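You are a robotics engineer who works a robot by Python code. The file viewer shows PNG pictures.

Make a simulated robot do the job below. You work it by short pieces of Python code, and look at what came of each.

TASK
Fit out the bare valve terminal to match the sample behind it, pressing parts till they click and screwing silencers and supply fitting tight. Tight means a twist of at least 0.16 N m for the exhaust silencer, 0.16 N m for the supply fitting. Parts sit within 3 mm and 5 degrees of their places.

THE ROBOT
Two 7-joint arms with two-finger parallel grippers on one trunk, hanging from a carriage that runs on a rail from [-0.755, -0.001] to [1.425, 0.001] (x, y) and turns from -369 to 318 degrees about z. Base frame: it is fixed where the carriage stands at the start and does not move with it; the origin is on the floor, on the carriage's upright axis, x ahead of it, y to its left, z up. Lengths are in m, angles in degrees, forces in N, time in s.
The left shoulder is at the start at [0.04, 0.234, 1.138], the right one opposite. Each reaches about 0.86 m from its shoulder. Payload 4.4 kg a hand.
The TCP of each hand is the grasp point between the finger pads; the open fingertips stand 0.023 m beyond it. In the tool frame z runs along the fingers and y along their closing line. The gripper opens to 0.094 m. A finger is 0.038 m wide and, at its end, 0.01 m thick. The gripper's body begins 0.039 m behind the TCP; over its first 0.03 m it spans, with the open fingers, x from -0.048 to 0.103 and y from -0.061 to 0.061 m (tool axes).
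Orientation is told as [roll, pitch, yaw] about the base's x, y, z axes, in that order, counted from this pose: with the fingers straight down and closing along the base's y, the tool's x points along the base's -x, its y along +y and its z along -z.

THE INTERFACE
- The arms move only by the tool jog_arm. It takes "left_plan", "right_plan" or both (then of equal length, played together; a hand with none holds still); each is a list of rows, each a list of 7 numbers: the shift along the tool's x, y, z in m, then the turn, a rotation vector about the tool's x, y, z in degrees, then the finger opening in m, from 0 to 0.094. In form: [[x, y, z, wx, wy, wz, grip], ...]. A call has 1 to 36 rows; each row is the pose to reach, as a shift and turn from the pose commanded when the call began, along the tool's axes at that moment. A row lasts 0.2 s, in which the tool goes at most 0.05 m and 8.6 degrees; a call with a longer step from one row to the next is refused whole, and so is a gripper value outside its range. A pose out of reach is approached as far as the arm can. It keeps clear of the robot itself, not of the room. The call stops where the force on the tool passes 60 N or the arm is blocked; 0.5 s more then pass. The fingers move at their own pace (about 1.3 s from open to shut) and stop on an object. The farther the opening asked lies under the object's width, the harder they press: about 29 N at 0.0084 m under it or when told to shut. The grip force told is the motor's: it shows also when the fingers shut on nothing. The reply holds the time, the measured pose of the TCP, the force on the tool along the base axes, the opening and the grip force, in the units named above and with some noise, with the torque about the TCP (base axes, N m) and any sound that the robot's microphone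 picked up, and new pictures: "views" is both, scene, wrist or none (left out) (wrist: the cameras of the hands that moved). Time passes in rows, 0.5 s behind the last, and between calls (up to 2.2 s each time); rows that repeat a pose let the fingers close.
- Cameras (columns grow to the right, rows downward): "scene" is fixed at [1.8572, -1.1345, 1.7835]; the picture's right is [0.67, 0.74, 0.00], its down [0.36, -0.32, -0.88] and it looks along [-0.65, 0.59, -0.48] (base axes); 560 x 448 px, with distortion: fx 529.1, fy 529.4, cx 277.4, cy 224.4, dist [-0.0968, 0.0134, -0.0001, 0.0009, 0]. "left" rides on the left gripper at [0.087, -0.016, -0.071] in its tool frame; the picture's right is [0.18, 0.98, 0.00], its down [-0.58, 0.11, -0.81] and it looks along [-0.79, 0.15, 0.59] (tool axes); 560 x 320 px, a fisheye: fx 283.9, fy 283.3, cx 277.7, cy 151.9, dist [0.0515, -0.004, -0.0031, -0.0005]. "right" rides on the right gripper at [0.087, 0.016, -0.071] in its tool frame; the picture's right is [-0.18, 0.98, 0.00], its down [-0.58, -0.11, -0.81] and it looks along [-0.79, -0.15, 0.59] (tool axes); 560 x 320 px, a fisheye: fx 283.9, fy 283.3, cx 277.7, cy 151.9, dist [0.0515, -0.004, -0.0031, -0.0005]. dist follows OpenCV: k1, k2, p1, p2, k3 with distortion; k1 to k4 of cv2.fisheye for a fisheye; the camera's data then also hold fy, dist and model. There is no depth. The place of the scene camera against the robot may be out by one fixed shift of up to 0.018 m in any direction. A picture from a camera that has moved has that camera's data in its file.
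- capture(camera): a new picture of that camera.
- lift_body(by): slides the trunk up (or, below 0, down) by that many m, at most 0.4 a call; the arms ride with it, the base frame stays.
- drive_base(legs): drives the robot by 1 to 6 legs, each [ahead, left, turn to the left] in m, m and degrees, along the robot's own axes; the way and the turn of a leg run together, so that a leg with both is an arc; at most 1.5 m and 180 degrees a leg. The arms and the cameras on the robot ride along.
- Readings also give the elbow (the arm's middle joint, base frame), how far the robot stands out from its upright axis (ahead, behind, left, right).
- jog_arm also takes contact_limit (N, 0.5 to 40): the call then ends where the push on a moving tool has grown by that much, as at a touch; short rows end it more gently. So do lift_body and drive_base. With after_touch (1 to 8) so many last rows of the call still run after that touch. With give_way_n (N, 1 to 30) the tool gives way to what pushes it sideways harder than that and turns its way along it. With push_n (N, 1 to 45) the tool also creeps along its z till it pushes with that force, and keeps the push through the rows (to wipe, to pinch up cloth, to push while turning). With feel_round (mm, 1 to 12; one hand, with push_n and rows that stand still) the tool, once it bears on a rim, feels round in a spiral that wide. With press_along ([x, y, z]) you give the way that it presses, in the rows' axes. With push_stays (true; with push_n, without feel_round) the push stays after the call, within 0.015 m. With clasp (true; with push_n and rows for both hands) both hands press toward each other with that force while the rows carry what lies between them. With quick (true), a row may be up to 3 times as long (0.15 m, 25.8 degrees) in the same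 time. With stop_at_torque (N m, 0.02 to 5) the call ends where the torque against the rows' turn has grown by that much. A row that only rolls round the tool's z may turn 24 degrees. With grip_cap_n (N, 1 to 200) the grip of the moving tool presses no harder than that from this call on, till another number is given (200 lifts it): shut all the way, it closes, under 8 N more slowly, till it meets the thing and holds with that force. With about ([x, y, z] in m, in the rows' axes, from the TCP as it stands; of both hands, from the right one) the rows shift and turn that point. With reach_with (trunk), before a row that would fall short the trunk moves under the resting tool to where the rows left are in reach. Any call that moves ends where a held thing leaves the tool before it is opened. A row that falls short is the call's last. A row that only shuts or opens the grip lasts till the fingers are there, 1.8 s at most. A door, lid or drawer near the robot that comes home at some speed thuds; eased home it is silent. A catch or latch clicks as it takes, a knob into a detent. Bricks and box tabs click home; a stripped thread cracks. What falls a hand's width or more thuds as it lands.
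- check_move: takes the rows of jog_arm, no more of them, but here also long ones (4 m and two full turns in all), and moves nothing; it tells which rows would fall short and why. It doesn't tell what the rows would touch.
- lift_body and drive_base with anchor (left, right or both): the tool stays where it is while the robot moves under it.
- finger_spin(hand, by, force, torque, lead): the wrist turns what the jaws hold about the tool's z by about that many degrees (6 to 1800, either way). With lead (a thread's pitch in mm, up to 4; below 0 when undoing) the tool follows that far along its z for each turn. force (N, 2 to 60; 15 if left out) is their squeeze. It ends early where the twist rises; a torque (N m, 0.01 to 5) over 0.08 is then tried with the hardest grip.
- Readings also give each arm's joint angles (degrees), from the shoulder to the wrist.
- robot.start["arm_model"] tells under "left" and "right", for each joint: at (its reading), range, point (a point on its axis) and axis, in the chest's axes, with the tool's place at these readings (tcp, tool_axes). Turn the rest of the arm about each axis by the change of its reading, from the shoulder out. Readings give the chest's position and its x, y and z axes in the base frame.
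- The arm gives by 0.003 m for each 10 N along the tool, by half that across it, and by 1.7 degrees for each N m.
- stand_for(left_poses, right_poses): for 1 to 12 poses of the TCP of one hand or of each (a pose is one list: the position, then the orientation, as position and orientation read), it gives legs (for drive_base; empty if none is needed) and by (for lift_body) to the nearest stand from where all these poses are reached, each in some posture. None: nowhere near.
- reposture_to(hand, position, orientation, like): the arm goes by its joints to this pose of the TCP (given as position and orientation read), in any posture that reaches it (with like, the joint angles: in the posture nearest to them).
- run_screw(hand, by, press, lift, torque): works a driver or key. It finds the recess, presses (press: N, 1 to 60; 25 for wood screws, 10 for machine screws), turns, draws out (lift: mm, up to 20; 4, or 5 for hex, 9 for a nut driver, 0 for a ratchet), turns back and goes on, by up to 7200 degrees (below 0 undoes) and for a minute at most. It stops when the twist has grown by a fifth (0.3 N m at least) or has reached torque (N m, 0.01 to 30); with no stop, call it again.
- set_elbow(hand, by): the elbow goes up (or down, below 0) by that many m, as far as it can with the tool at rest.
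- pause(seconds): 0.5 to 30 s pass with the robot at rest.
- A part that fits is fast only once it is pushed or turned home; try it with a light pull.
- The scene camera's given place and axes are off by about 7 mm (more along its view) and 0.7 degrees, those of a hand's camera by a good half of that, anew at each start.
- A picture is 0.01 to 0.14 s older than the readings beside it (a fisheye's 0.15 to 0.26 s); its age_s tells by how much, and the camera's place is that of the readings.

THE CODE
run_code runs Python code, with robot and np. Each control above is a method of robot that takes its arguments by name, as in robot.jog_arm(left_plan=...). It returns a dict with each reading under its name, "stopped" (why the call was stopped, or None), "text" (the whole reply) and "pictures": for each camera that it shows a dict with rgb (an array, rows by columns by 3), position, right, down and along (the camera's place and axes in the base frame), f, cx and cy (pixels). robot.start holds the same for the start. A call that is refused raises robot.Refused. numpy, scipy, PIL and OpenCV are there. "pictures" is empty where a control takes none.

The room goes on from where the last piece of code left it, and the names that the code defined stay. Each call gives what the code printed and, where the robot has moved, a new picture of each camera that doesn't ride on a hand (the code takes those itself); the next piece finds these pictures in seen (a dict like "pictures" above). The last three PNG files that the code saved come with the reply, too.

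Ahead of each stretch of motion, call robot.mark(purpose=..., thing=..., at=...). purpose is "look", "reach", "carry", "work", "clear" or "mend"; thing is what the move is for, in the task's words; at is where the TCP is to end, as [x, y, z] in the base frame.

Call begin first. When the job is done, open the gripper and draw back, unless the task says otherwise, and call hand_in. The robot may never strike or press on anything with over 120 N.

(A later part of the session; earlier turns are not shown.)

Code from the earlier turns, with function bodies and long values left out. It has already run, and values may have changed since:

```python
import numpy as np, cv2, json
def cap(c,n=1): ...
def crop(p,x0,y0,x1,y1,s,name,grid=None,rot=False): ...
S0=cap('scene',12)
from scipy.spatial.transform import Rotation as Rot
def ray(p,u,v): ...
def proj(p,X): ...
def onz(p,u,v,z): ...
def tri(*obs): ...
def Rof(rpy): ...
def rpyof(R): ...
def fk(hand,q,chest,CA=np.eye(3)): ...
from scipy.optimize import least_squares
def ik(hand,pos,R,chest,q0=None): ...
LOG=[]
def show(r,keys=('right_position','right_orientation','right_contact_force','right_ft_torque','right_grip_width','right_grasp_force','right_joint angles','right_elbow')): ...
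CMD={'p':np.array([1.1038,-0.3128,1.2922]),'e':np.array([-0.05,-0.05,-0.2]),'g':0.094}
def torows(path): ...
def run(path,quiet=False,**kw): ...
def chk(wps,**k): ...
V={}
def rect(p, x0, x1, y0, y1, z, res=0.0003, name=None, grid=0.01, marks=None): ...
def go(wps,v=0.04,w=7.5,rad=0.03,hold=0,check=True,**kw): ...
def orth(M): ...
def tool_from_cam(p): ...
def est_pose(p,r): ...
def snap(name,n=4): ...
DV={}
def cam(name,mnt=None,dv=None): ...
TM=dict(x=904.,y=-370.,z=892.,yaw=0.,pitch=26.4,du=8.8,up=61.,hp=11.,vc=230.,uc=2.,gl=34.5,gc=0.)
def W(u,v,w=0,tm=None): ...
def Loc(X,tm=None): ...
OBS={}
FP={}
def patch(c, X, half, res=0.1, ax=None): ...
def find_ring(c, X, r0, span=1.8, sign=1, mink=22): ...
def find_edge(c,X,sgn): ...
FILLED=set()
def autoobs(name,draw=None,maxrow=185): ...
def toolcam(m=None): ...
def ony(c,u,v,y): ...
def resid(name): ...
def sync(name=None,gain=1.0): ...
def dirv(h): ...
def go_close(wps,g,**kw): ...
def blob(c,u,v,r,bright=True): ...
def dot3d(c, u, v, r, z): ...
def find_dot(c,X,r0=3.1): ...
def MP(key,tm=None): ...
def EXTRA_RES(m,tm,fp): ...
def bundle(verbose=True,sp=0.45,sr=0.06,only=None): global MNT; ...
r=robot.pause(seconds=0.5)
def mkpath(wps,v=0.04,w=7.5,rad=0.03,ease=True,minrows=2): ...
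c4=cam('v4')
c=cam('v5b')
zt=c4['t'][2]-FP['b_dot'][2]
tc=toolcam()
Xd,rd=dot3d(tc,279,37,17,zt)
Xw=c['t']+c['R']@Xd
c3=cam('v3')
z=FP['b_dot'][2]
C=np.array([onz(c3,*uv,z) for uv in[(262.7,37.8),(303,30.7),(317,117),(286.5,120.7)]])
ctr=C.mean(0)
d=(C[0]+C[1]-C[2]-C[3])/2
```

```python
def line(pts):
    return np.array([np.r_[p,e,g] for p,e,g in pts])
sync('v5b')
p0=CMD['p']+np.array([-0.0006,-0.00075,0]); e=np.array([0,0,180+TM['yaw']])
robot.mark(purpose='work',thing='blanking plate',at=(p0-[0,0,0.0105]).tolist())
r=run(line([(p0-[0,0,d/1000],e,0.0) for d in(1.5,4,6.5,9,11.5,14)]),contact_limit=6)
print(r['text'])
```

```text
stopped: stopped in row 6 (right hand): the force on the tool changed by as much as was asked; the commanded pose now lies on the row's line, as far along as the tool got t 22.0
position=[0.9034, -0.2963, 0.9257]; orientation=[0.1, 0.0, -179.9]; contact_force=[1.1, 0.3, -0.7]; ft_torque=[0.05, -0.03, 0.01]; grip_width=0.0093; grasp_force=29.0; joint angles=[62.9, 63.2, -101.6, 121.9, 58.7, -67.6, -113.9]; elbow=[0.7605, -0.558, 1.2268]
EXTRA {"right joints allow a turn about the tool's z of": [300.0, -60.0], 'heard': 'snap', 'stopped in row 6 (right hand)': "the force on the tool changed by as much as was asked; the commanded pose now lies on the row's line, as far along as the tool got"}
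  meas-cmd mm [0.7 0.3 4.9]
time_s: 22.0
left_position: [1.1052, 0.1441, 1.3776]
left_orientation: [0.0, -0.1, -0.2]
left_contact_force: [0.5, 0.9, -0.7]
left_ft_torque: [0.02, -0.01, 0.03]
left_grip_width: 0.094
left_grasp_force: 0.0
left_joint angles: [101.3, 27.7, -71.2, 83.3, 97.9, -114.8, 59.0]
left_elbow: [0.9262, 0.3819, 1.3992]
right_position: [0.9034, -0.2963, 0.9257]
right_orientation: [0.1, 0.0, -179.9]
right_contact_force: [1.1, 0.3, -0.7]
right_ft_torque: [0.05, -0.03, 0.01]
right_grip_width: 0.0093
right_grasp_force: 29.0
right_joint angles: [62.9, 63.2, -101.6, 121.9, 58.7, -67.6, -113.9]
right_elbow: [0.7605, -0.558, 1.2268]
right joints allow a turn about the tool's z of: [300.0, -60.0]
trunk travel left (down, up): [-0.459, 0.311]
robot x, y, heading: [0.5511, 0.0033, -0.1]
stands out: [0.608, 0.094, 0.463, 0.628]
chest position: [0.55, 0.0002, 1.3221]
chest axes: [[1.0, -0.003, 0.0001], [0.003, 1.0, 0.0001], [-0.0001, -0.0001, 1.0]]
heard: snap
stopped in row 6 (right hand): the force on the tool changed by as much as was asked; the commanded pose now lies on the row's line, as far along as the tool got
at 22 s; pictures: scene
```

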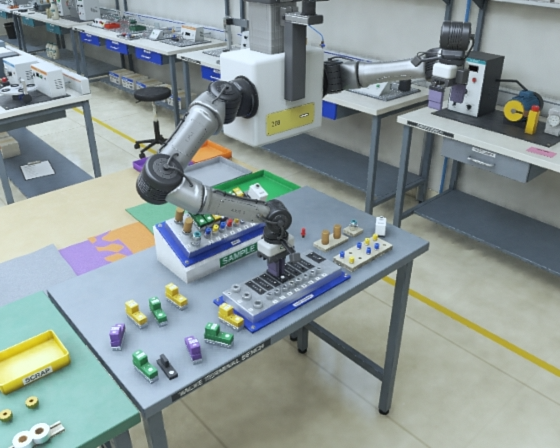

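```python
c=snap('v6',4); autoobs('v6'); bundle(False,sp=.6,sr=.08); autoobs('v6','a.png'); bundle(sp=.6,sr=.08,only=['v6']); c=cam('v6')
tc=toolcam(); tc['rgb']=c['rgb']; Xd,rd=dot3d(tc,279,37,17,zt); print('dot tool',Xd,rd)
print('dot loc',Loc(c['t']+c['R']@Xd),'tcp loc',Loc(c['t']),rpyof(c['R']))
b=np.clip((c['rgb']/255.)**0.6*255,0,255).astype(np.uint8); crop(b,190,0,380,100,7,'b.png',10)
```

```text
v6 26 radii [np.float64(5.12)]
v6 27 radii [np.float64(5.12), ('t5', np.float64(6.99))]
mount [ 1.04 -5.81 -4.48 -0.22 -0.36  0.09] sd [0.51 0.35 0.78 0.05 0.06 0.14]
x=908.61(0.38) y=-378.37(0.41) z=891.11(0.74) yaw=0.06(0.14) pitch=27.12(0.08) du=9.03(0.03) up=62.42(0.21) hp=11.41(0.15) vc=237.57(0.71) uc=1.96(0.13) gl=36.21(0.12) gc=0.02(0.06) gz=-0.58(0.12)
v6 27 rms 0.1 max 0.57 ('p', 8) [-0.19 -0.08 -0.16  0.06 -0.04 -0.01]
dot tool [0.0292 0.0004 0.0234] 5.07381905002555
dot loc [24.5021 81.3058 11.1092] tcp loc [-4.7683 81.6331 34.4873] [  -0.0034    0.0891 -179.8899]
at 22 s; pictures: a.png, b.png
```

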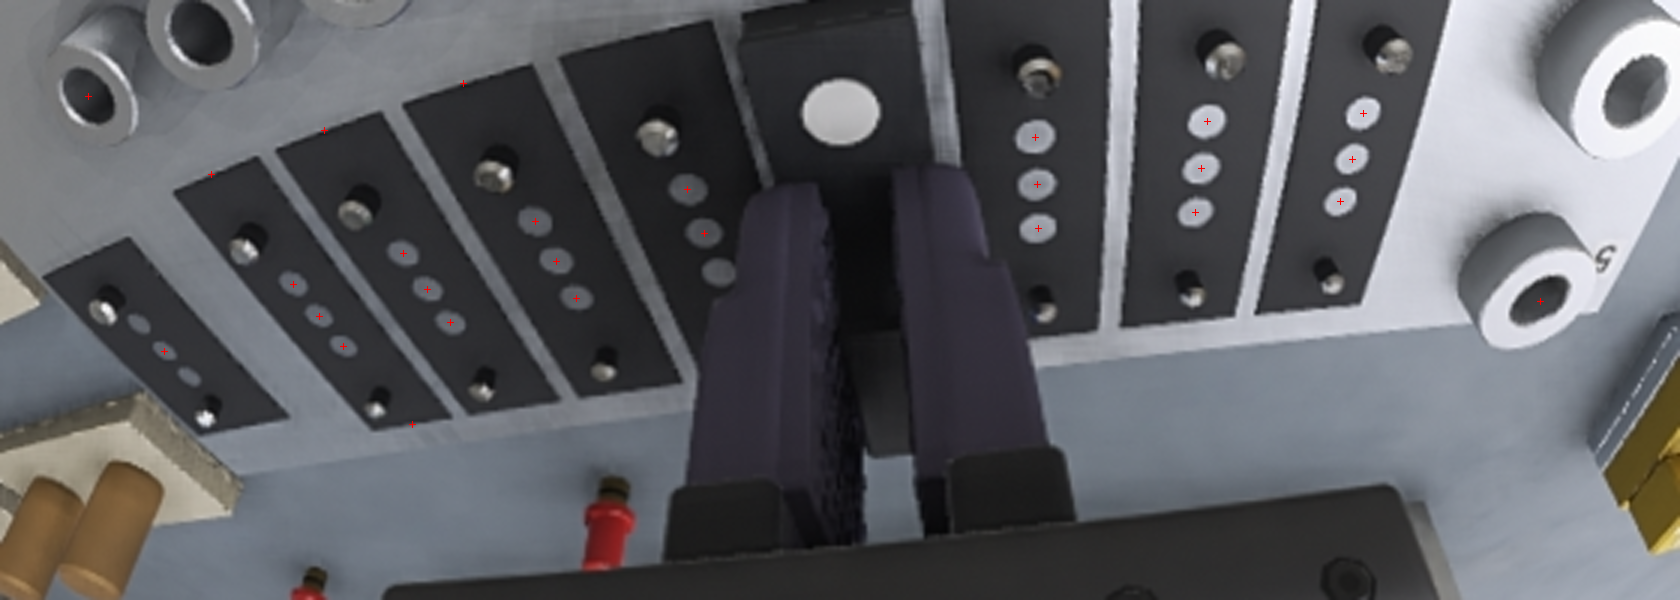

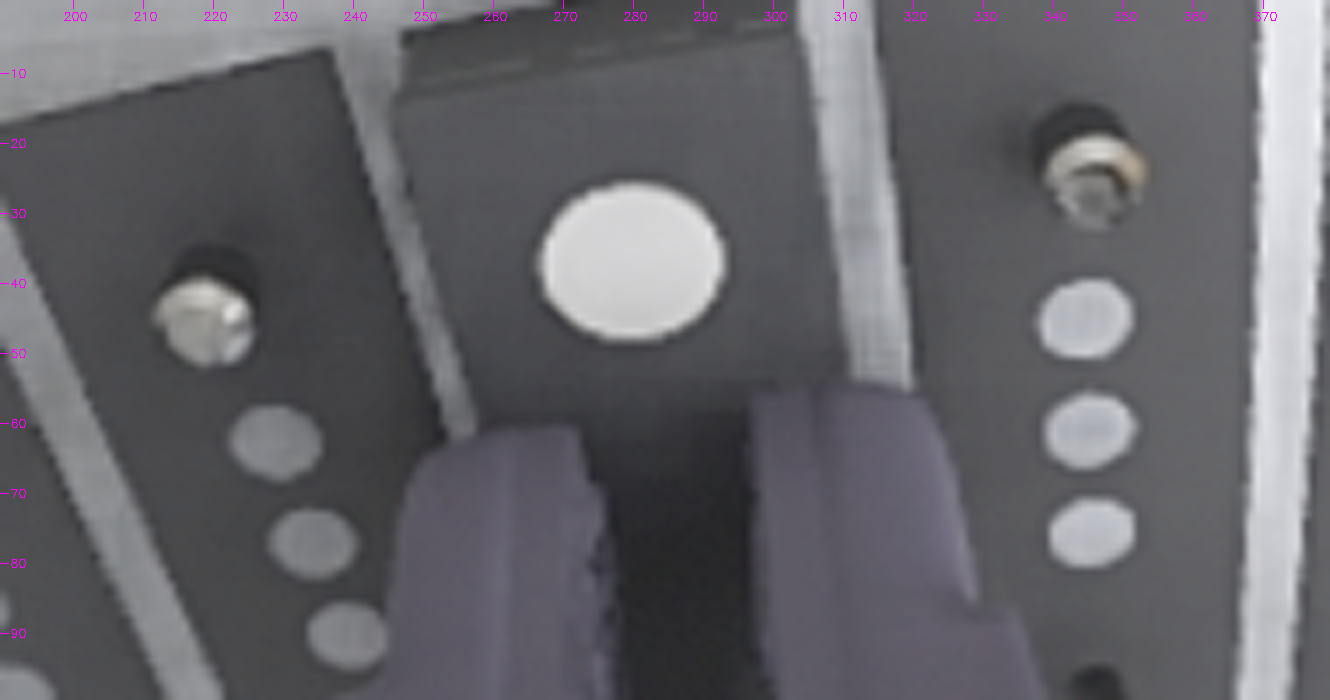

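```python
p0=CMD['p'].copy(); e=CMD['e'].copy()
r=run(line([(p0-[0,0,d/1000],e,0.0) for d in(2.5,5,5.5)]))
r=run(line([(p0-[0,0,d/1000],e,0.0) for d in(2,-1,-2)]))
```

```text
stopped: None t 22.8
position=[0.9034, -0.2963, 0.9257]; orientation=[0.1, 0.1, -179.8]; contact_force=[-2.3, 1.8, 14.5]; ft_torque=[0.0, 0.04, -0.02]; grip_width=0.0093; grasp_force=28.6; joint angles=[62.8, 63.2, -101.5, 121.9, 58.6, -67.5, -113.9]; elbow=[0.7605, -0.558, 1.2268]
EXTRA {"right joints allow a turn about the tool's z of": [300.0, -60.0]}
  meas-cmd mm [0.  0.  5.5]
stopped: None t 23.7
position=[0.9034, -0.2963, 0.9257]; orientation=[0.2, 0.0, -179.9]; contact_force=[1.7, -0.2, -9.3]; ft_torque=[0.03, -0.02, -0.01]; grip_width=0.0093; grasp_force=28.6; joint angles=[62.8, 63.3, -101.5, 121.9, 58.7, -67.7, -114.0]; elbow=[0.7605, -0.558, 1.2268]
EXTRA {"right joints allow a turn about the tool's z of": [300.0, -60.0]}
  meas-cmd mm [ 0.  0. -2.]
at 24 s; pictures: scene
```

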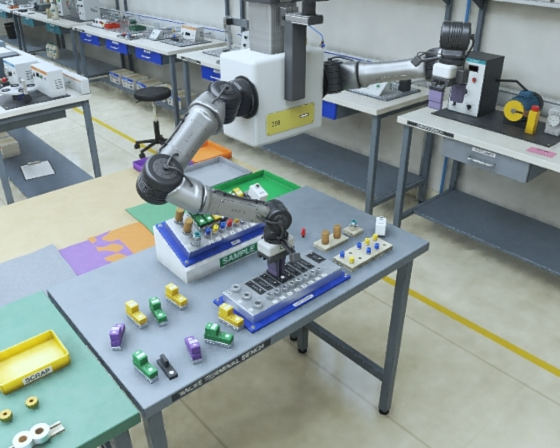

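```python
for v,li in [('v1',2),('v2',3),('v3',4),('v4',5),('v5b',7),('v6',8)]:
    c=cam(v); l=LOG[li]; t1=np.array(l['right_position']); t2=tool_from_cam(V[v])[0]; t3=fk('right',l['right_joint angles'],np.array(l['chest position']),orth(np.array(l['chest axes']).T))[0]
    print(v,((t1-c['t'])*1000).round(1),((t2-c['t'])*1000).round(1),((t3-c['t'])*1000).round(1))
crop(V['v1'],0,60,170,160,8,'a.png',10); crop(V['R1'],100,35,260,145,8,'b.png',10); crop(V['R1'],400,0,530,115,8,'c.png',10)
```

```text
v1 [1.1 1.  1. ] [ 0.8  0.  -0.5] [-0.3  0.1  0.4]
v2 [ 0.3 -0.5  0.2] [ 0.3 -0.8  0.8] [-0.6 -0.3  0.1]
v3 [ 0.1  1.3 -0. ] [0.1 0.9 0.1] [-0.8  0.  -0.3]
v4 [ 0.1  0.2 -0.3] [ 0.1 -0.8 -0.5] [0.  0.2 0.1]
v5b [-0.7 -0.5 -0.6] [ 0.1 -0.7  0.2] [-0.1  0.5  0.7]
v6 [-0.4  0.4  0.1] [ 1.  -0.4  0. ] [-0.1  0.2  0.4]
at 24 s; pictures: a.png, b.png, c.png
```

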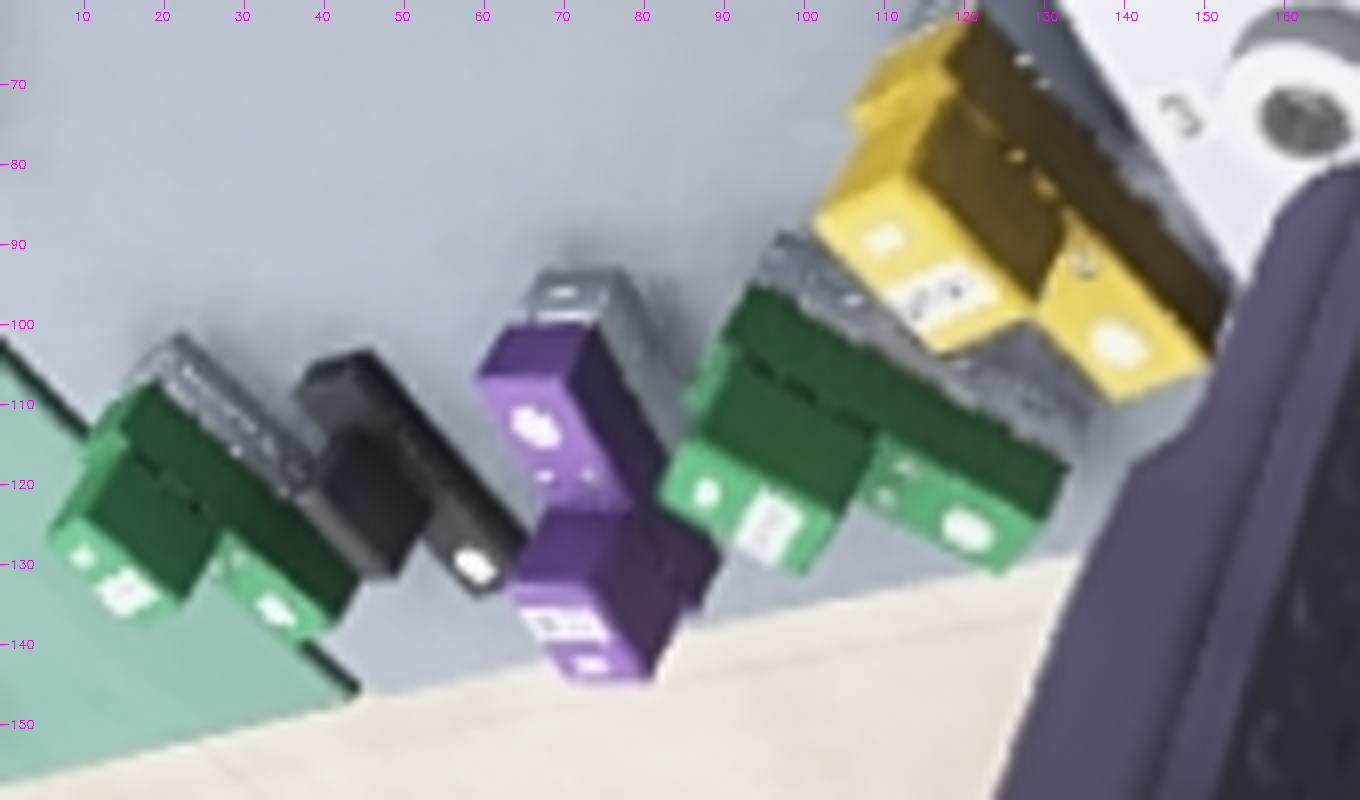

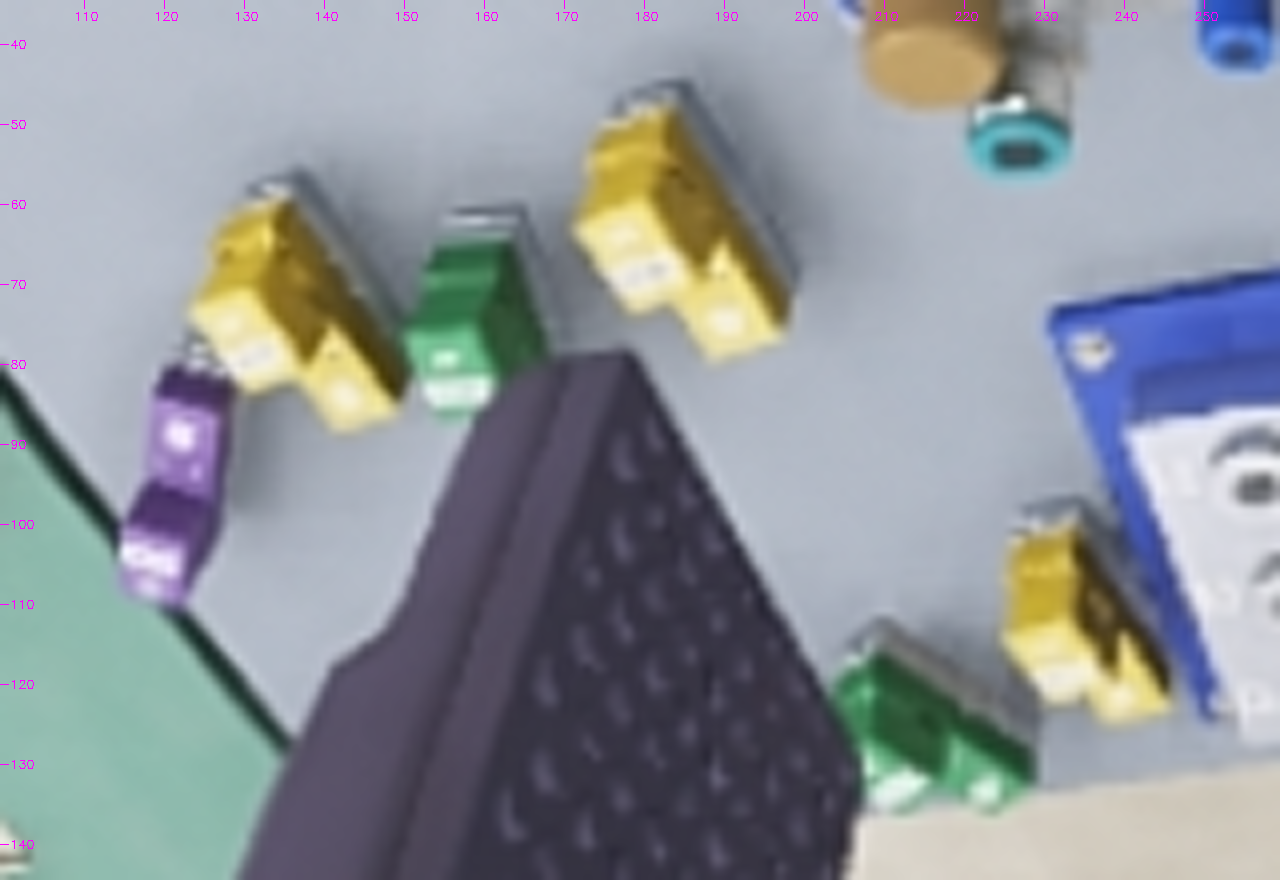

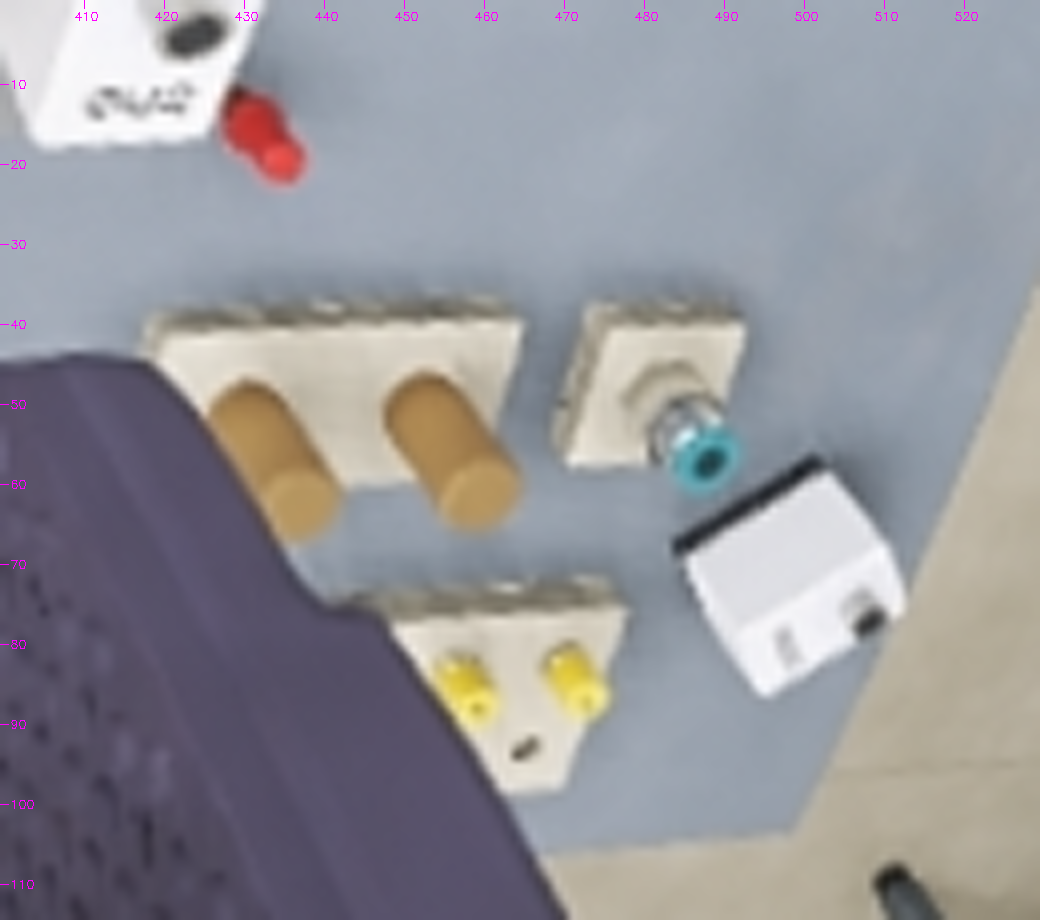

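```python
def est_pose(p,r):
    t1,Ra=tool_from_cam(p); t2=np.array(r['right_position'],float); Rb=Rof(r['right_orientation'])
    t3,Rc,_=fk('right',r['right_joint angles'],np.array(r['chest position']),orth(np.array(r['chest axes']).T))
    return .27*t1+.27*t2+.46*t3,orth(Ra+Rb+Rc)
cR0,cR1,c1,c5=cam('R0'),cam('R1'),cam('v1'),cam('v5b')
known=[(FP['t5'],235.5,286.5),(FP['t3'],246,294.3),(MP(('p',1)),269.3,293.7),(MP(('p',4)),291.2,282.2),(MP(('p',7)),311.8,271.3),(FP['b_dot'],237,276),(FP['s1'],217.5,299)]
pairs=dict(Y3=((236.5,318.5),[(c1,139.3,102.5),(cR1,239.5,121.5)]),G2=((226.5,335.2),[(c1,120.3,125.7),(cR1,222.5,133)]),P2=((189,338.3),[(c1,66.5,112.7)]),B1=((171,372),[(c1,59,130.2)]),G3=((150,369),[(c1,33.8,135.5)]),
 Y1=((181,298),[(cR1,190.3,74.3)]),Y2=((140,316),[(cR1,143,84)]),P1=((119,325),[(cR1,122,88.8)]),
 sup=((353,222.2),[(cR1,488,57.3),(cR0,529,115.5)]),sil2=((336.6,225.5),[(cR1,459.3,61.3),(cR0,498.5,124.5)]),sil1=((325,231.3),[(cR1,436.8,62.3)]),conn=((381,216.5),[(cR1,508,77),(cR0,546,135)]),tcorner=((429,243),[(cR1,499,103.3)]),
 Y3c=((224.5,304.5),[(c1,109.8,89.3)]),G2c=((208.8,324),[(c1,87.8,121)]),G3c=((137,352),[(c1,10,129)]),P2c=((194,344.3),[(c1,73.3,142.3)]),Y1c=((170,284.5),[(cR1,177.5,63.8)]),Y2c=((129.7,301.5),[(cR1,128,75)]),G1c=((153.3,297.8),[(cR1,155,79.2)]),P1c=((113.5,331.5),[(cR1,118.3,107.8)]))
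def scam(x):
    q=dict(S0); R=Rot.from_rotvec(np.radians(x[3:])).as_matrix(); q['position']=S0['position']+x[:3]/1000
    for k in('right','down','along'): q[k]=R@S0[k]
    return q
def f(x):
    s=scam(x); res=[x[:3]/15,x[3:]/0.7]
    for X,u,v in known: res.append((proj(s,X)-[u,v])/.3)
    for k,(uv,o) in pairs.items():
        X,_=tri((s,*uv),*o); res.append((proj(s,X)-uv)/.4)
    return np.concatenate(res)
s=least_squares(f,np.zeros(6),loss='soft_l1'); SC=scam(s.x); print(s.x,np.sqrt((s.fun**2).mean()))
PT={}
for k,(uv,o) in pairs.items():
    PT[k],e=tri((SC,*uv),*o); print(k,PT[k],e)
PT['G1']=onz(SC,160,314.3,0.88)
```

```text
[ 0.8214  6.7506 -7.8351 -0.4391 -0.5926  0.8087] 0.5329640304554096
Y3 [ 0.9757 -0.4946  0.8817] [0.5, 0.4, 0.3]
G2 [ 1.011  -0.5537  0.8819] [0.3, 0.1, 0.3]
P2 [ 0.9596 -0.6319  0.882 ] [0.6, 0.6]
B1 [ 1.0094 -0.7183  0.86  ] [0.1, 0.1]
G3 [ 0.9882 -0.7606  0.8812] [0.5, 0.5]
Y1 [ 0.8036 -0.5575  0.8808] [0.2, 0.2]
Y2 [ 0.7999 -0.6823  0.8809] [0.7, 0.7]
P1 [ 0.7977 -0.7432  0.8819] [0.0, 0.0]
sup [0.8406 0.112  0.892 ] [1.8, 1.7, 0.6]
sil2 [0.8389 0.0279 0.9069] [1.3, 0.5, 0.8]
sil1 [ 0.8389 -0.027   0.9062] [0.7, 0.7]
conn [0.8957 0.1899 0.9053] [2.1, 1.3, 0.8]
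tcorner [1.0547 0.2631 0.8458] [1.5, 1.5]
Y3c [ 0.9284 -0.5003  0.9034] [1.8, 1.8]
G2c [ 0.9686 -0.5767  0.9039] [0.1, 0.1]
G3c [ 0.9407 -0.7648  0.9029] [0.2, 0.2]
P2c [ 1.0059 -0.6464  0.9028] [0.1, 0.1]
Y1c [ 0.7558 -0.5613  0.9024] [0.3, 0.3]
Y2c [ 0.7518 -0.6853  0.9026] [0.5, 0.5]
G1c [ 0.78   -0.6287  0.9032] [0.4, 0.4]
P1c [ 0.8363 -0.7738  0.9024] [0.6, 0.6]
at 24 s; pictures: none, as the robot has not moved
```

```python
def release_go(g,wps,neutral=None,v=0.04,w=7.8,rad=0.03,**kw):
    p0=CMD['p'].copy(); e0=CMD['e'].copy(); g0=CMD['g']; pn=p0 if neutral is None else np.array(neutral)
    head=([np.r_[pn,e0,g0]] if neutral is not None else [])+[np.r_[pn,e0,g]]
    CMD['p']=pn.copy(); CMD['g']=g
    try: rest=mkpath(wps,v,w,rad)
    finally: CMD['p']=p0; CMD['g']=g0
    path=np.vstack(head+[rest]); assert len(path)<=36,len(path)
    t=robot.check_move(right_plan=torows(path))['text']
    if 'short' in t: raise RuntimeError(t)
    return run(path,**kw)
pn=CMD['p']-[0,0,0.0023]
robot.mark(purpose='reach',thing='second blanking plate',at=[0.953,-0.718,0.94])
release_go(0.026,[(pn+[0,0,0.05],None,None),([0.93,-0.6,0.98],[0,0,45],0.028),([0.953,-0.718,0.94],[0,0,0],None)],neutral=pn,rad=0.025)
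c=snap('v7',4); print(c['t'],rpyof(c['R'])); crop(c,0,0,560,200,3,'a.png',20); crop(c,150,0,400,160,6,'b.png',10)
```

```text
stopped: None t 31.0
position=[0.955, -0.719, 0.9404]; orientation=[0.5, 0.1, 0.2]; contact_force=[-0.4, -0.7, -0.1]; ft_torque=[0.02, -0.02, -0.01]; grip_width=0.0273; grasp_force=0.0; joint angles=[60.0, 74.8, -91.4, 56.7, 101.4, -60.7, -21.4]; elbow=[0.7005, -0.5859, 1.2591]
EXTRA {"right joints allow a turn about the tool's z of": [190.0, -150.0]}
  meas-cmd mm [ 2.  -1.   0.4]
[ 0.9549 -0.7182  0.9399] [0.4069 0.1519 0.2011]
at 31 s; pictures: scene, a.png, b.png
```

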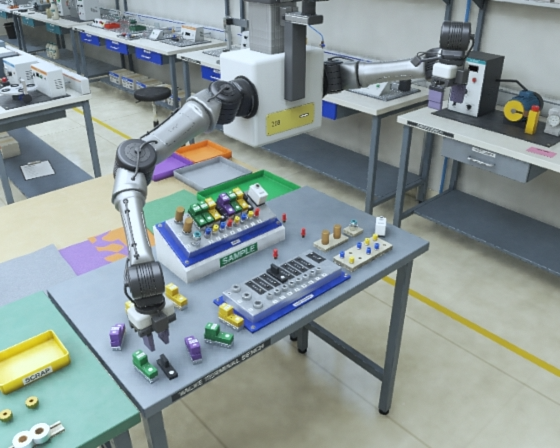

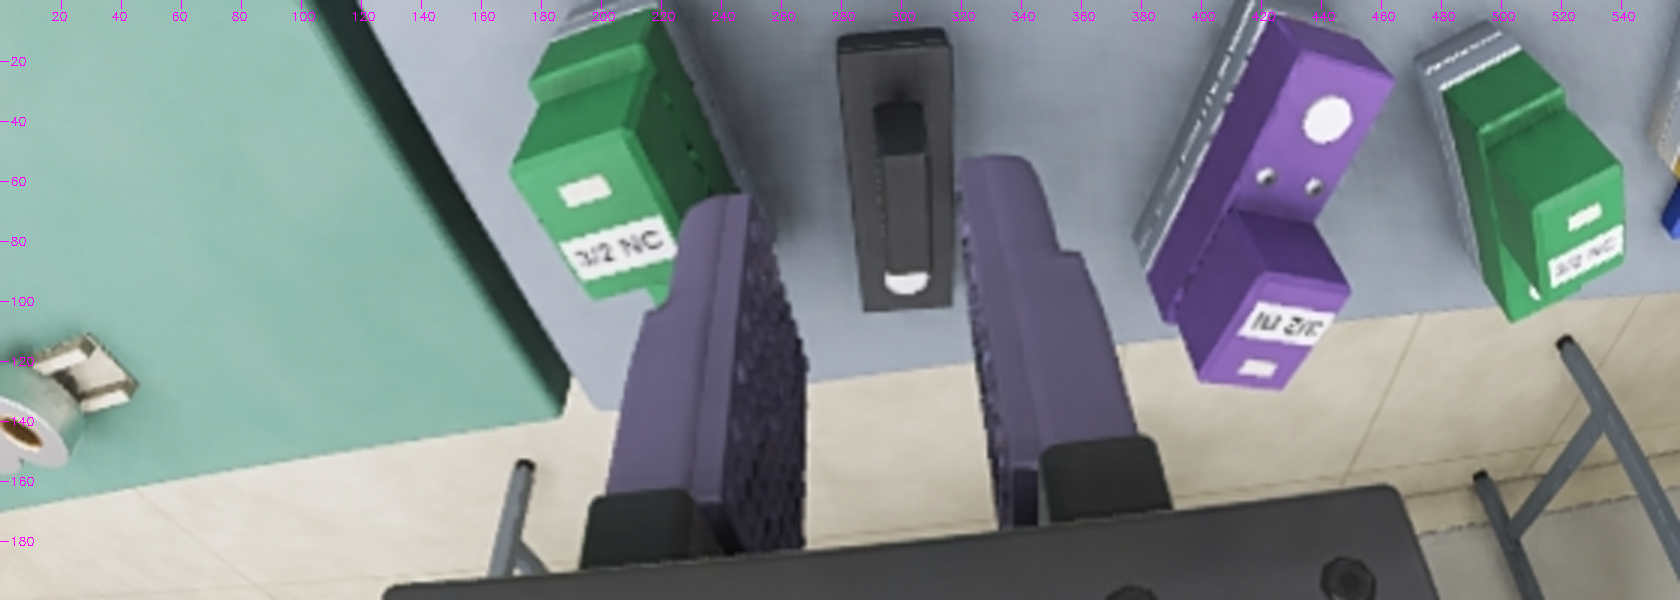

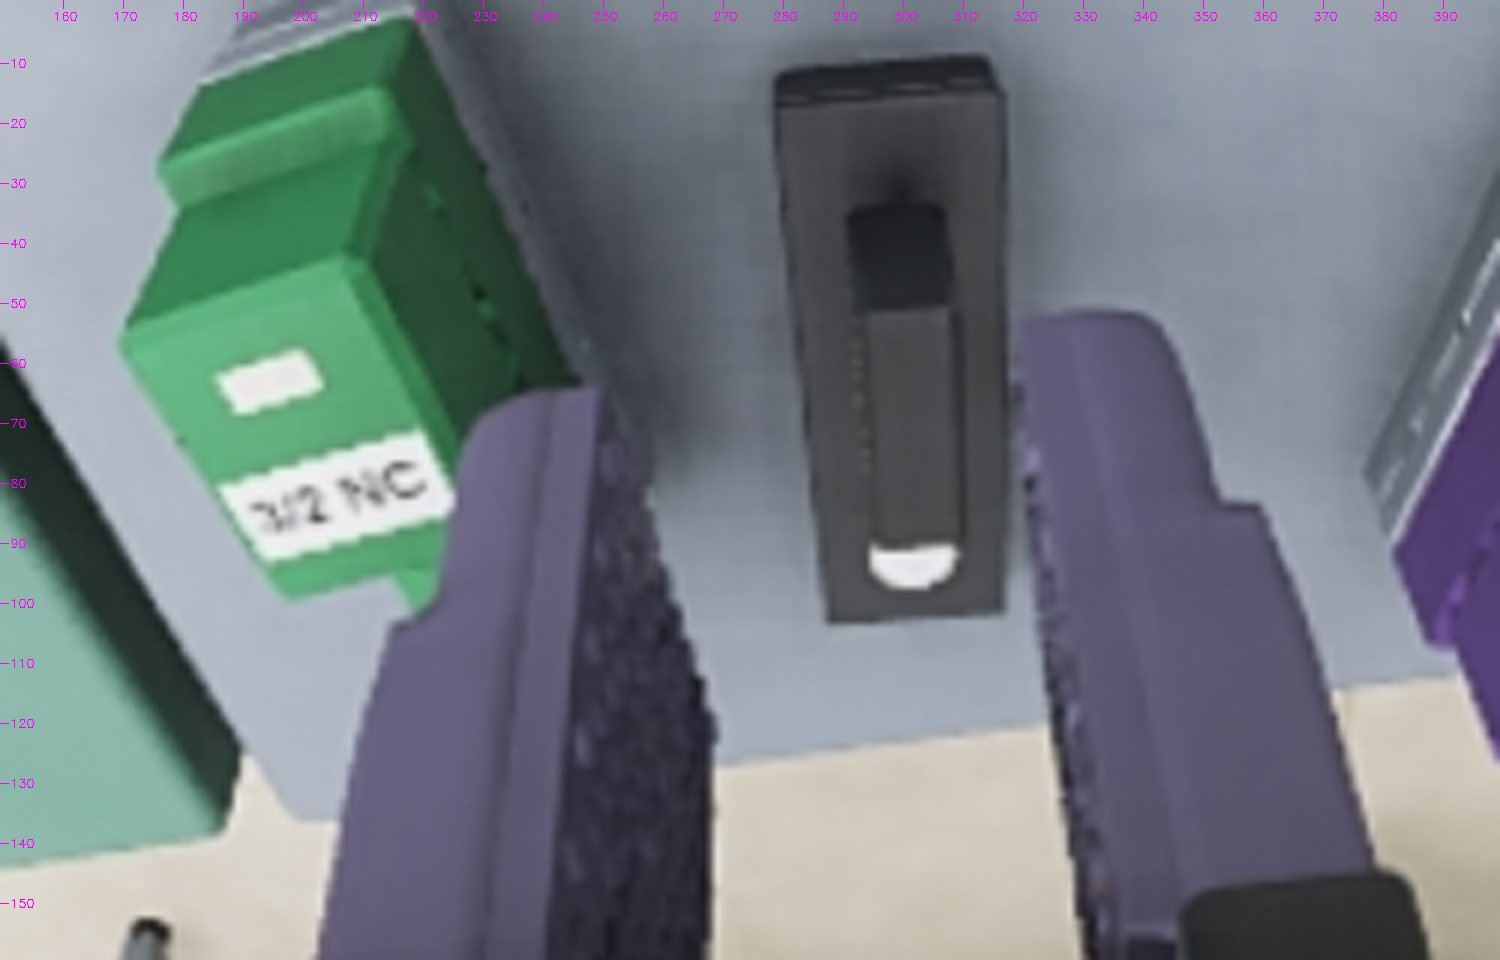

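```python
c=cam('v7'); z=0.8606
C=np.array([onz(c,*uv,z) for uv in[(287,103.7),(316.8,101.7),(317,14.3),(278.3,17.3)]]); ctr=C.mean(0); d=(C[0]+C[1]-C[2]-C[3])/2; hd=np.degrees(np.arctan2(d[1],d[0]))
print(C,ctr,np.linalg.norm(d),np.linalg.norm(C[0]-C[1]),np.linalg.norm(C[2]-C[3]),hd)
print('G3 side',onz(c,214,14,0.881),onz(c,209,42,0.903))
sync('v7',0.8)
tgt=ctr-0.004*dirv(hd); tgt[2]=0.8855
robot.mark(purpose='reach',thing='second blanking plate',at=tgt.tolist())
go_close([(tgt+[0,0,0.025],[0,0,hd],0.024),(tgt,None,None)],0.0,v=0.025,rad=0.012)
c=snap('v8',4); print(c['t'],rpyof(c['R'])); crop(c,190,0,380,140,7,'a.png',10)
```

```text
[[ 1.0166 -0.7278  0.8606]
 [ 1.0187 -0.7053  0.8606]
 [ 0.9467 -0.6987  0.8606]
 [ 0.9449 -0.7213  0.8606]] [ 0.9817 -0.7133  0.8606] 0.07211667117660332 0.022613774542059706 0.022674842314535475 -5.252291506433834
G3 side [ 0.9256 -0.7511  0.881 ] [ 0.9291 -0.751   0.903 ]
stopped: None t 33.0
position=[0.978, -0.7137, 0.8853]; orientation=[-0.3, -0.3, -5.0]; contact_force=[-0.4, -0.9, 0.4]; ft_torque=[0.02, 0.01, -0.01]; grip_width=0.0093; grasp_force=28.8; joint angles=[54.7, 65.1, -90.0, 43.3, 104.6, -57.2, -21.3]; elbow=[0.7416, -0.5583, 1.2128]
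EXTRA {"right joints allow a turn about the tool's z of": [190.0, -150.0]}
  meas-cmd mm [ 0.3 -0.8 -0.2]
[ 0.9783 -0.7129  0.8847] [-0.2899 -0.2512 -4.9597]
at 33 s; pictures: scene, a.png
```

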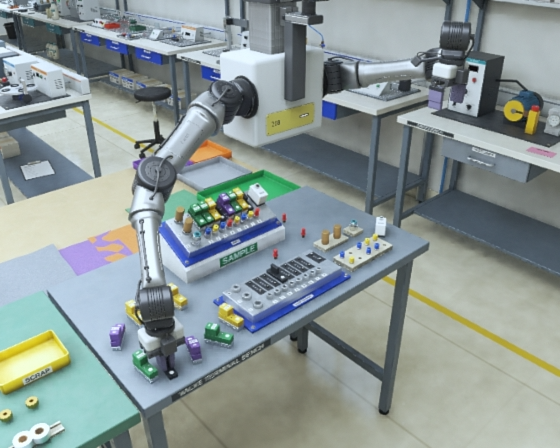

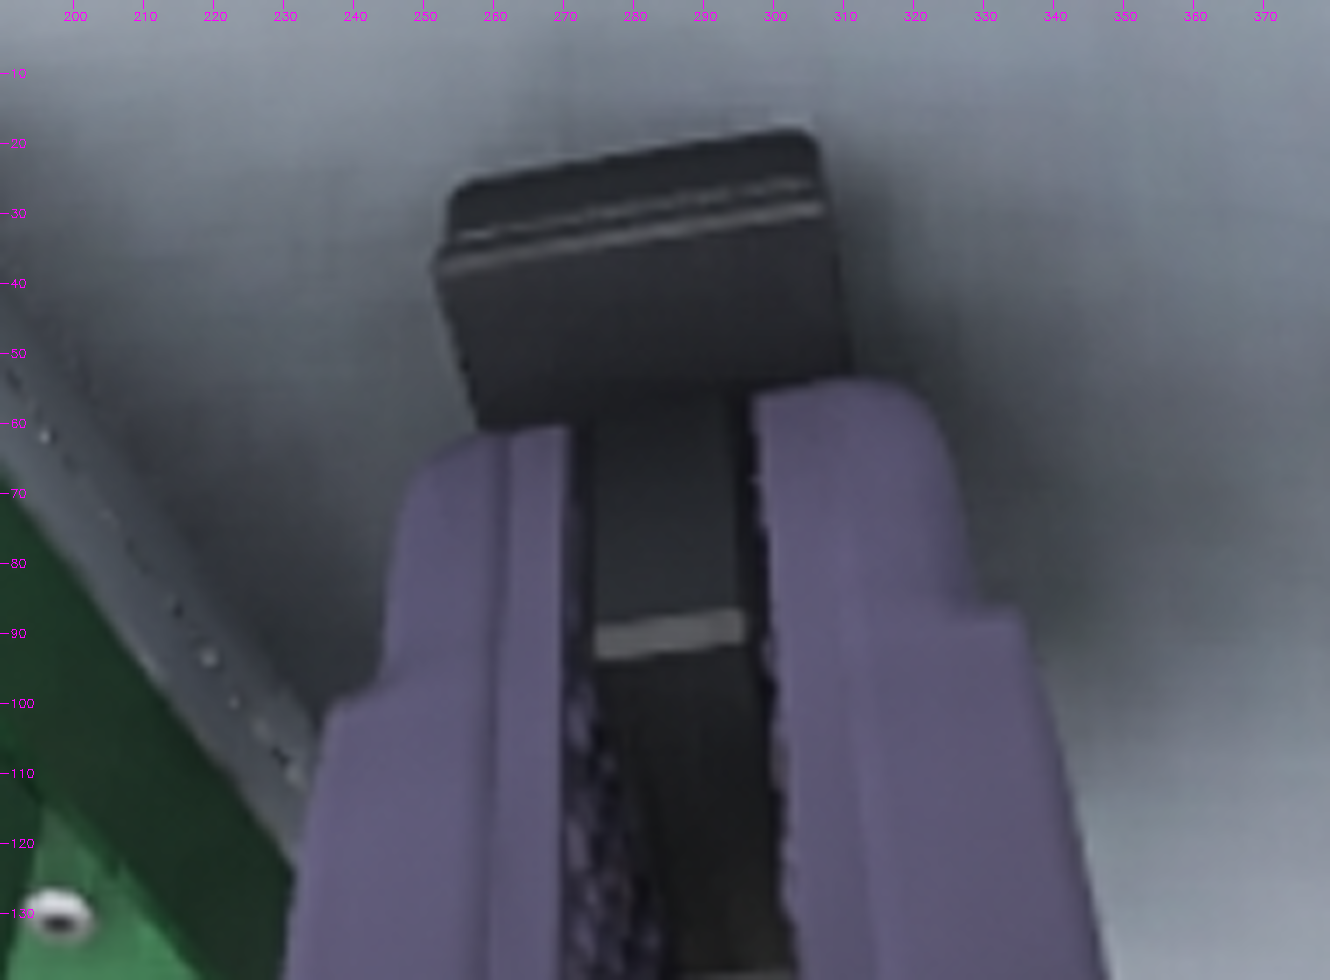

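```python
tc=toolcam(); zt=0.0241
E=np.array([onz(tc,*uv,zt) for uv in[(251.2,37.3),(307.7,28.7),(257.7,60.5),(311.3,53)]])*1000; print(E.round(2))
cx=E[:2,0].mean()-36.2; cy=E[:2,1].mean(); print(cx,cy)
sync('v8',0.6)
tgt=W(cx,7*TM['pitch']-cy,0); tgt[2]=0.9355
robot.mark(purpose='carry',thing='second blanking plate',at=tgt.tolist())
go([(CMD['p']+[0,0,0.10],None,None),(tgt+[0,0,0.05],[0,0,TM['yaw']],None),(tgt,None,None)],v=0.045,rad=0.04)
def reg(name,draw='a.png',n=4):
    snap(name,n); autoobs(name); bundle(False,sp=.5,sr=.08); autoobs(name,draw); bundle(sp=.5,sr=.08,only=[name]); c=cam(name); print('tcp loc',Loc(c['t']).round(2),rpyof(c['R']).round(2)); return c
FILLED.add(8); c=reg('v9')
```

```text
[[ 31.03 -10.84  24.1 ]
 [ 30.76  11.63  24.1 ]
 [ 19.29 -10.99  24.1 ]
 [ 18.96  11.73  24.1 ]]
-5.308292063034671 0.39882715350506004
stopped: None t 37.0
position=[0.9021, -0.1889, 0.9352]; orientation=[-0.1, 0.0, 0.3]; contact_force=[0.3, -0.8, -0.9]; ft_torque=[0.0, 0.01, -0.01]; grip_width=0.0093; grasp_force=29.0; joint angles=[61.6, 48.2, -98.7, 123.7, 57.0, -77.0, 80.5]; elbow=[0.8278, -0.4914, 1.1883]
EXTRA {"right joints allow a turn about the tool's z of": [100.0, -270.0]}
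  meas-cmd mm [-1.   0.  -0.3]
v9 28 radii [np.float64(4.69), np.float64(4.83), np.float64(4.91)]
v9 27 radii [np.float64(4.88), np.float64(4.88), np.float64(4.96)]
mount [ 0.58 -5.8  -4.24 -0.2  -0.3   0.07] sd [0.36 0.3  0.71 0.04 0.06 0.12]
x=908.37(0.30) y=-378.20(0.31) z=890.76(0.69) yaw=0.10(0.12) pitch=27.08(0.06) du=9.02(0.03) up=62.26(0.17) hp=11.54(0.12) vc=237.23(0.53) uc=1.96(0.11) gl=36.16(0.10) gc=0.02(0.06) gz=-0.56(0.11)
v9 27 rms 0.13 max 0.51 ('p', 3) [ 0.54  0.26  1.19 -0.02  0.03 -0.03]
tcp loc [ -4.8  189.27  44.85] [-0.11  0.11  0.25]
at 37 s; pictures: scene, a.png
```

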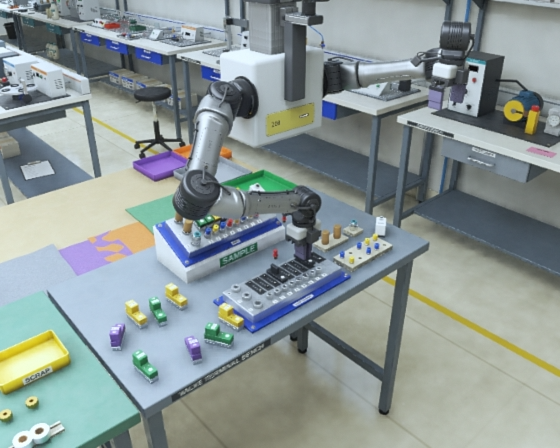

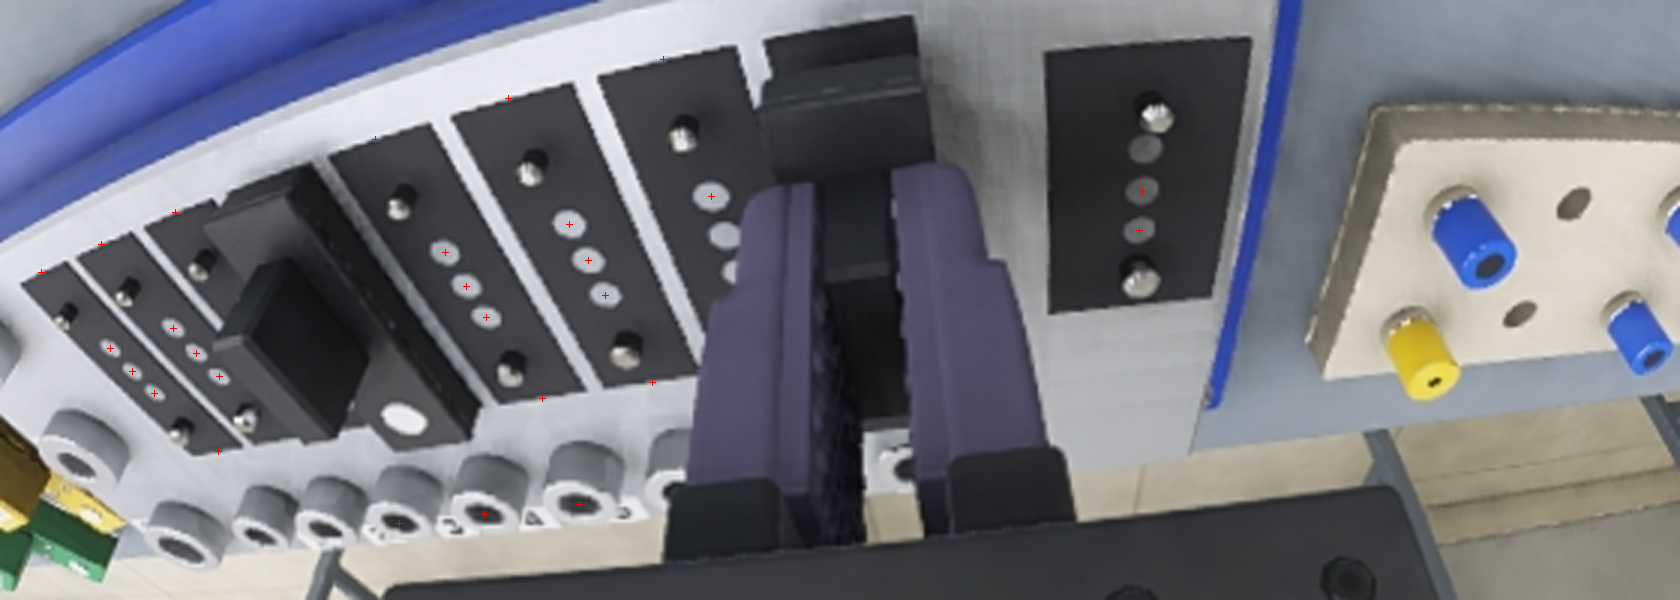

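```python
def press(dxy,e,depth,limit=10,over=6,step=2.5,first=1.5):
    # lateral correction in the first row, then straight down; depth = expected travel (mm)
    p0=CMD['p']+np.array([dxy[0],dxy[1],0])/1000
    ds=list(np.arange(first,depth+over+0.01,step))
    r=run(line([(p0-[0,0,d/1000],e,0.0) for d in ds]),contact_limit=limit,quiet=True)
    LOG.append({k:v for k,v in r.items() if k!='pictures'})
    print('press:',(r['stopped'] or 'no stop')[:30],'| heard',r.get('heard'),'| loc',Loc(r['right_position']).round(1),r['right_orientation'],'F',r['right_contact_force'],'T',r['right_ft_torque'],'gw',r['right_grip_width'])
    return r
def pull(up=1.5):
    p0=CMD['p'].copy(); z0=CMD['last']['right_position'][2]
    r=run(line([(p0+[0,0,d/1000],CMD['e'],0.0) for d in(up,)]),quiet=True)
    print('pull: dz',round((r['right_position'][2]-z0)*1000,1),'F',r['right_contact_force'],'heard',r.get('heard')); return r,p0
tc=toolcam(); E=np.array([onz(tc,*uv,zt) for uv in[(251.2,37.3),(307.7,28.7)]])*1000; cx=E[:,0].mean()-36.2; cy=E[:,1].mean()
L=Loc(c['t']); du=cx-L[0]; dv=7*TM['pitch']-cy-L[1]; print(cx,cy,du,dv)
sync('v9'); CMD['p'][2]=0.9348
robot.mark(purpose='work',thing='second blanking plate',at=(CMD['p']-[0,0,0.0095]).tolist())
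r=press((du,dv),[0,0,TM['yaw']],9.5)
if r.get('heard'): r,pn=pull()
```

```text
-5.48270796366748 0.4465608904770155 -0.6854842464111606 -0.14955256567040465
press: stopped in row 6 (right hand): | heard None | loc [ -6.2 189.3  39.2] [0.1, 0.1, -0.2] F [-0.2, -0.3, 0.5] T [0.0, -0.01, 0.01] gw 0.0093
at 39 s; pictures: scene
```

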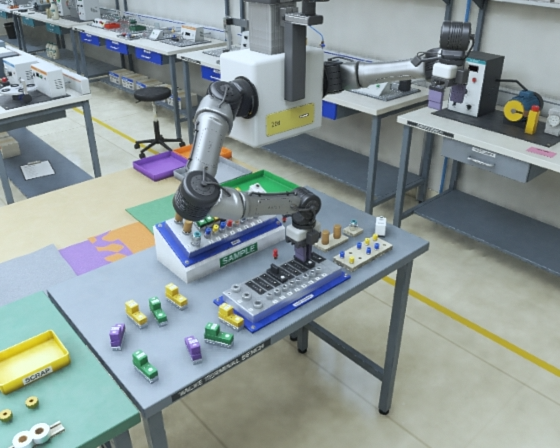

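```python
c=reg('v10')
b=np.clip((c['rgb']/255.)**0.6*255,0,255).astype(np.uint8); crop(b,210,0,350,80,10,'b.png',10)
b=np.clip((V['v8']['rgb']/255.)**0.6*255,0,255).astype(np.uint8); crop(b,210,0,350,80,10,'c.png',10)
```

```text
v10 25 radii [np.float64(4.9), np.float64(4.89)]
v10 25 radii [np.float64(4.92), np.float64(4.9)]
mount [ 0.41 -5.83 -4.14 -0.19 -0.27  0.04] sd [0.33 0.28 0.7  0.04 0.05 0.11]
x=908.31(0.28) y=-378.09(0.29) z=890.60(0.68) yaw=0.14(0.12) pitch=27.07(0.06) du=9.01(0.03) up=62.19(0.16) hp=11.58(0.11) vc=237.22(0.50) uc=1.97(0.10) gl=36.14(0.09) gc=0.01(0.06) gz=-0.56(0.10)
v10 25 rms 0.11 max 0.44 ('p', 2) [ 0.48 -0.08  0.35 -0.05  0.01 -0.02]
tcp loc [ -5.39 189.4   38.96] [-0.02  0.09 -0.19]
at 39 s; pictures: a.png, b.png, c.png
```

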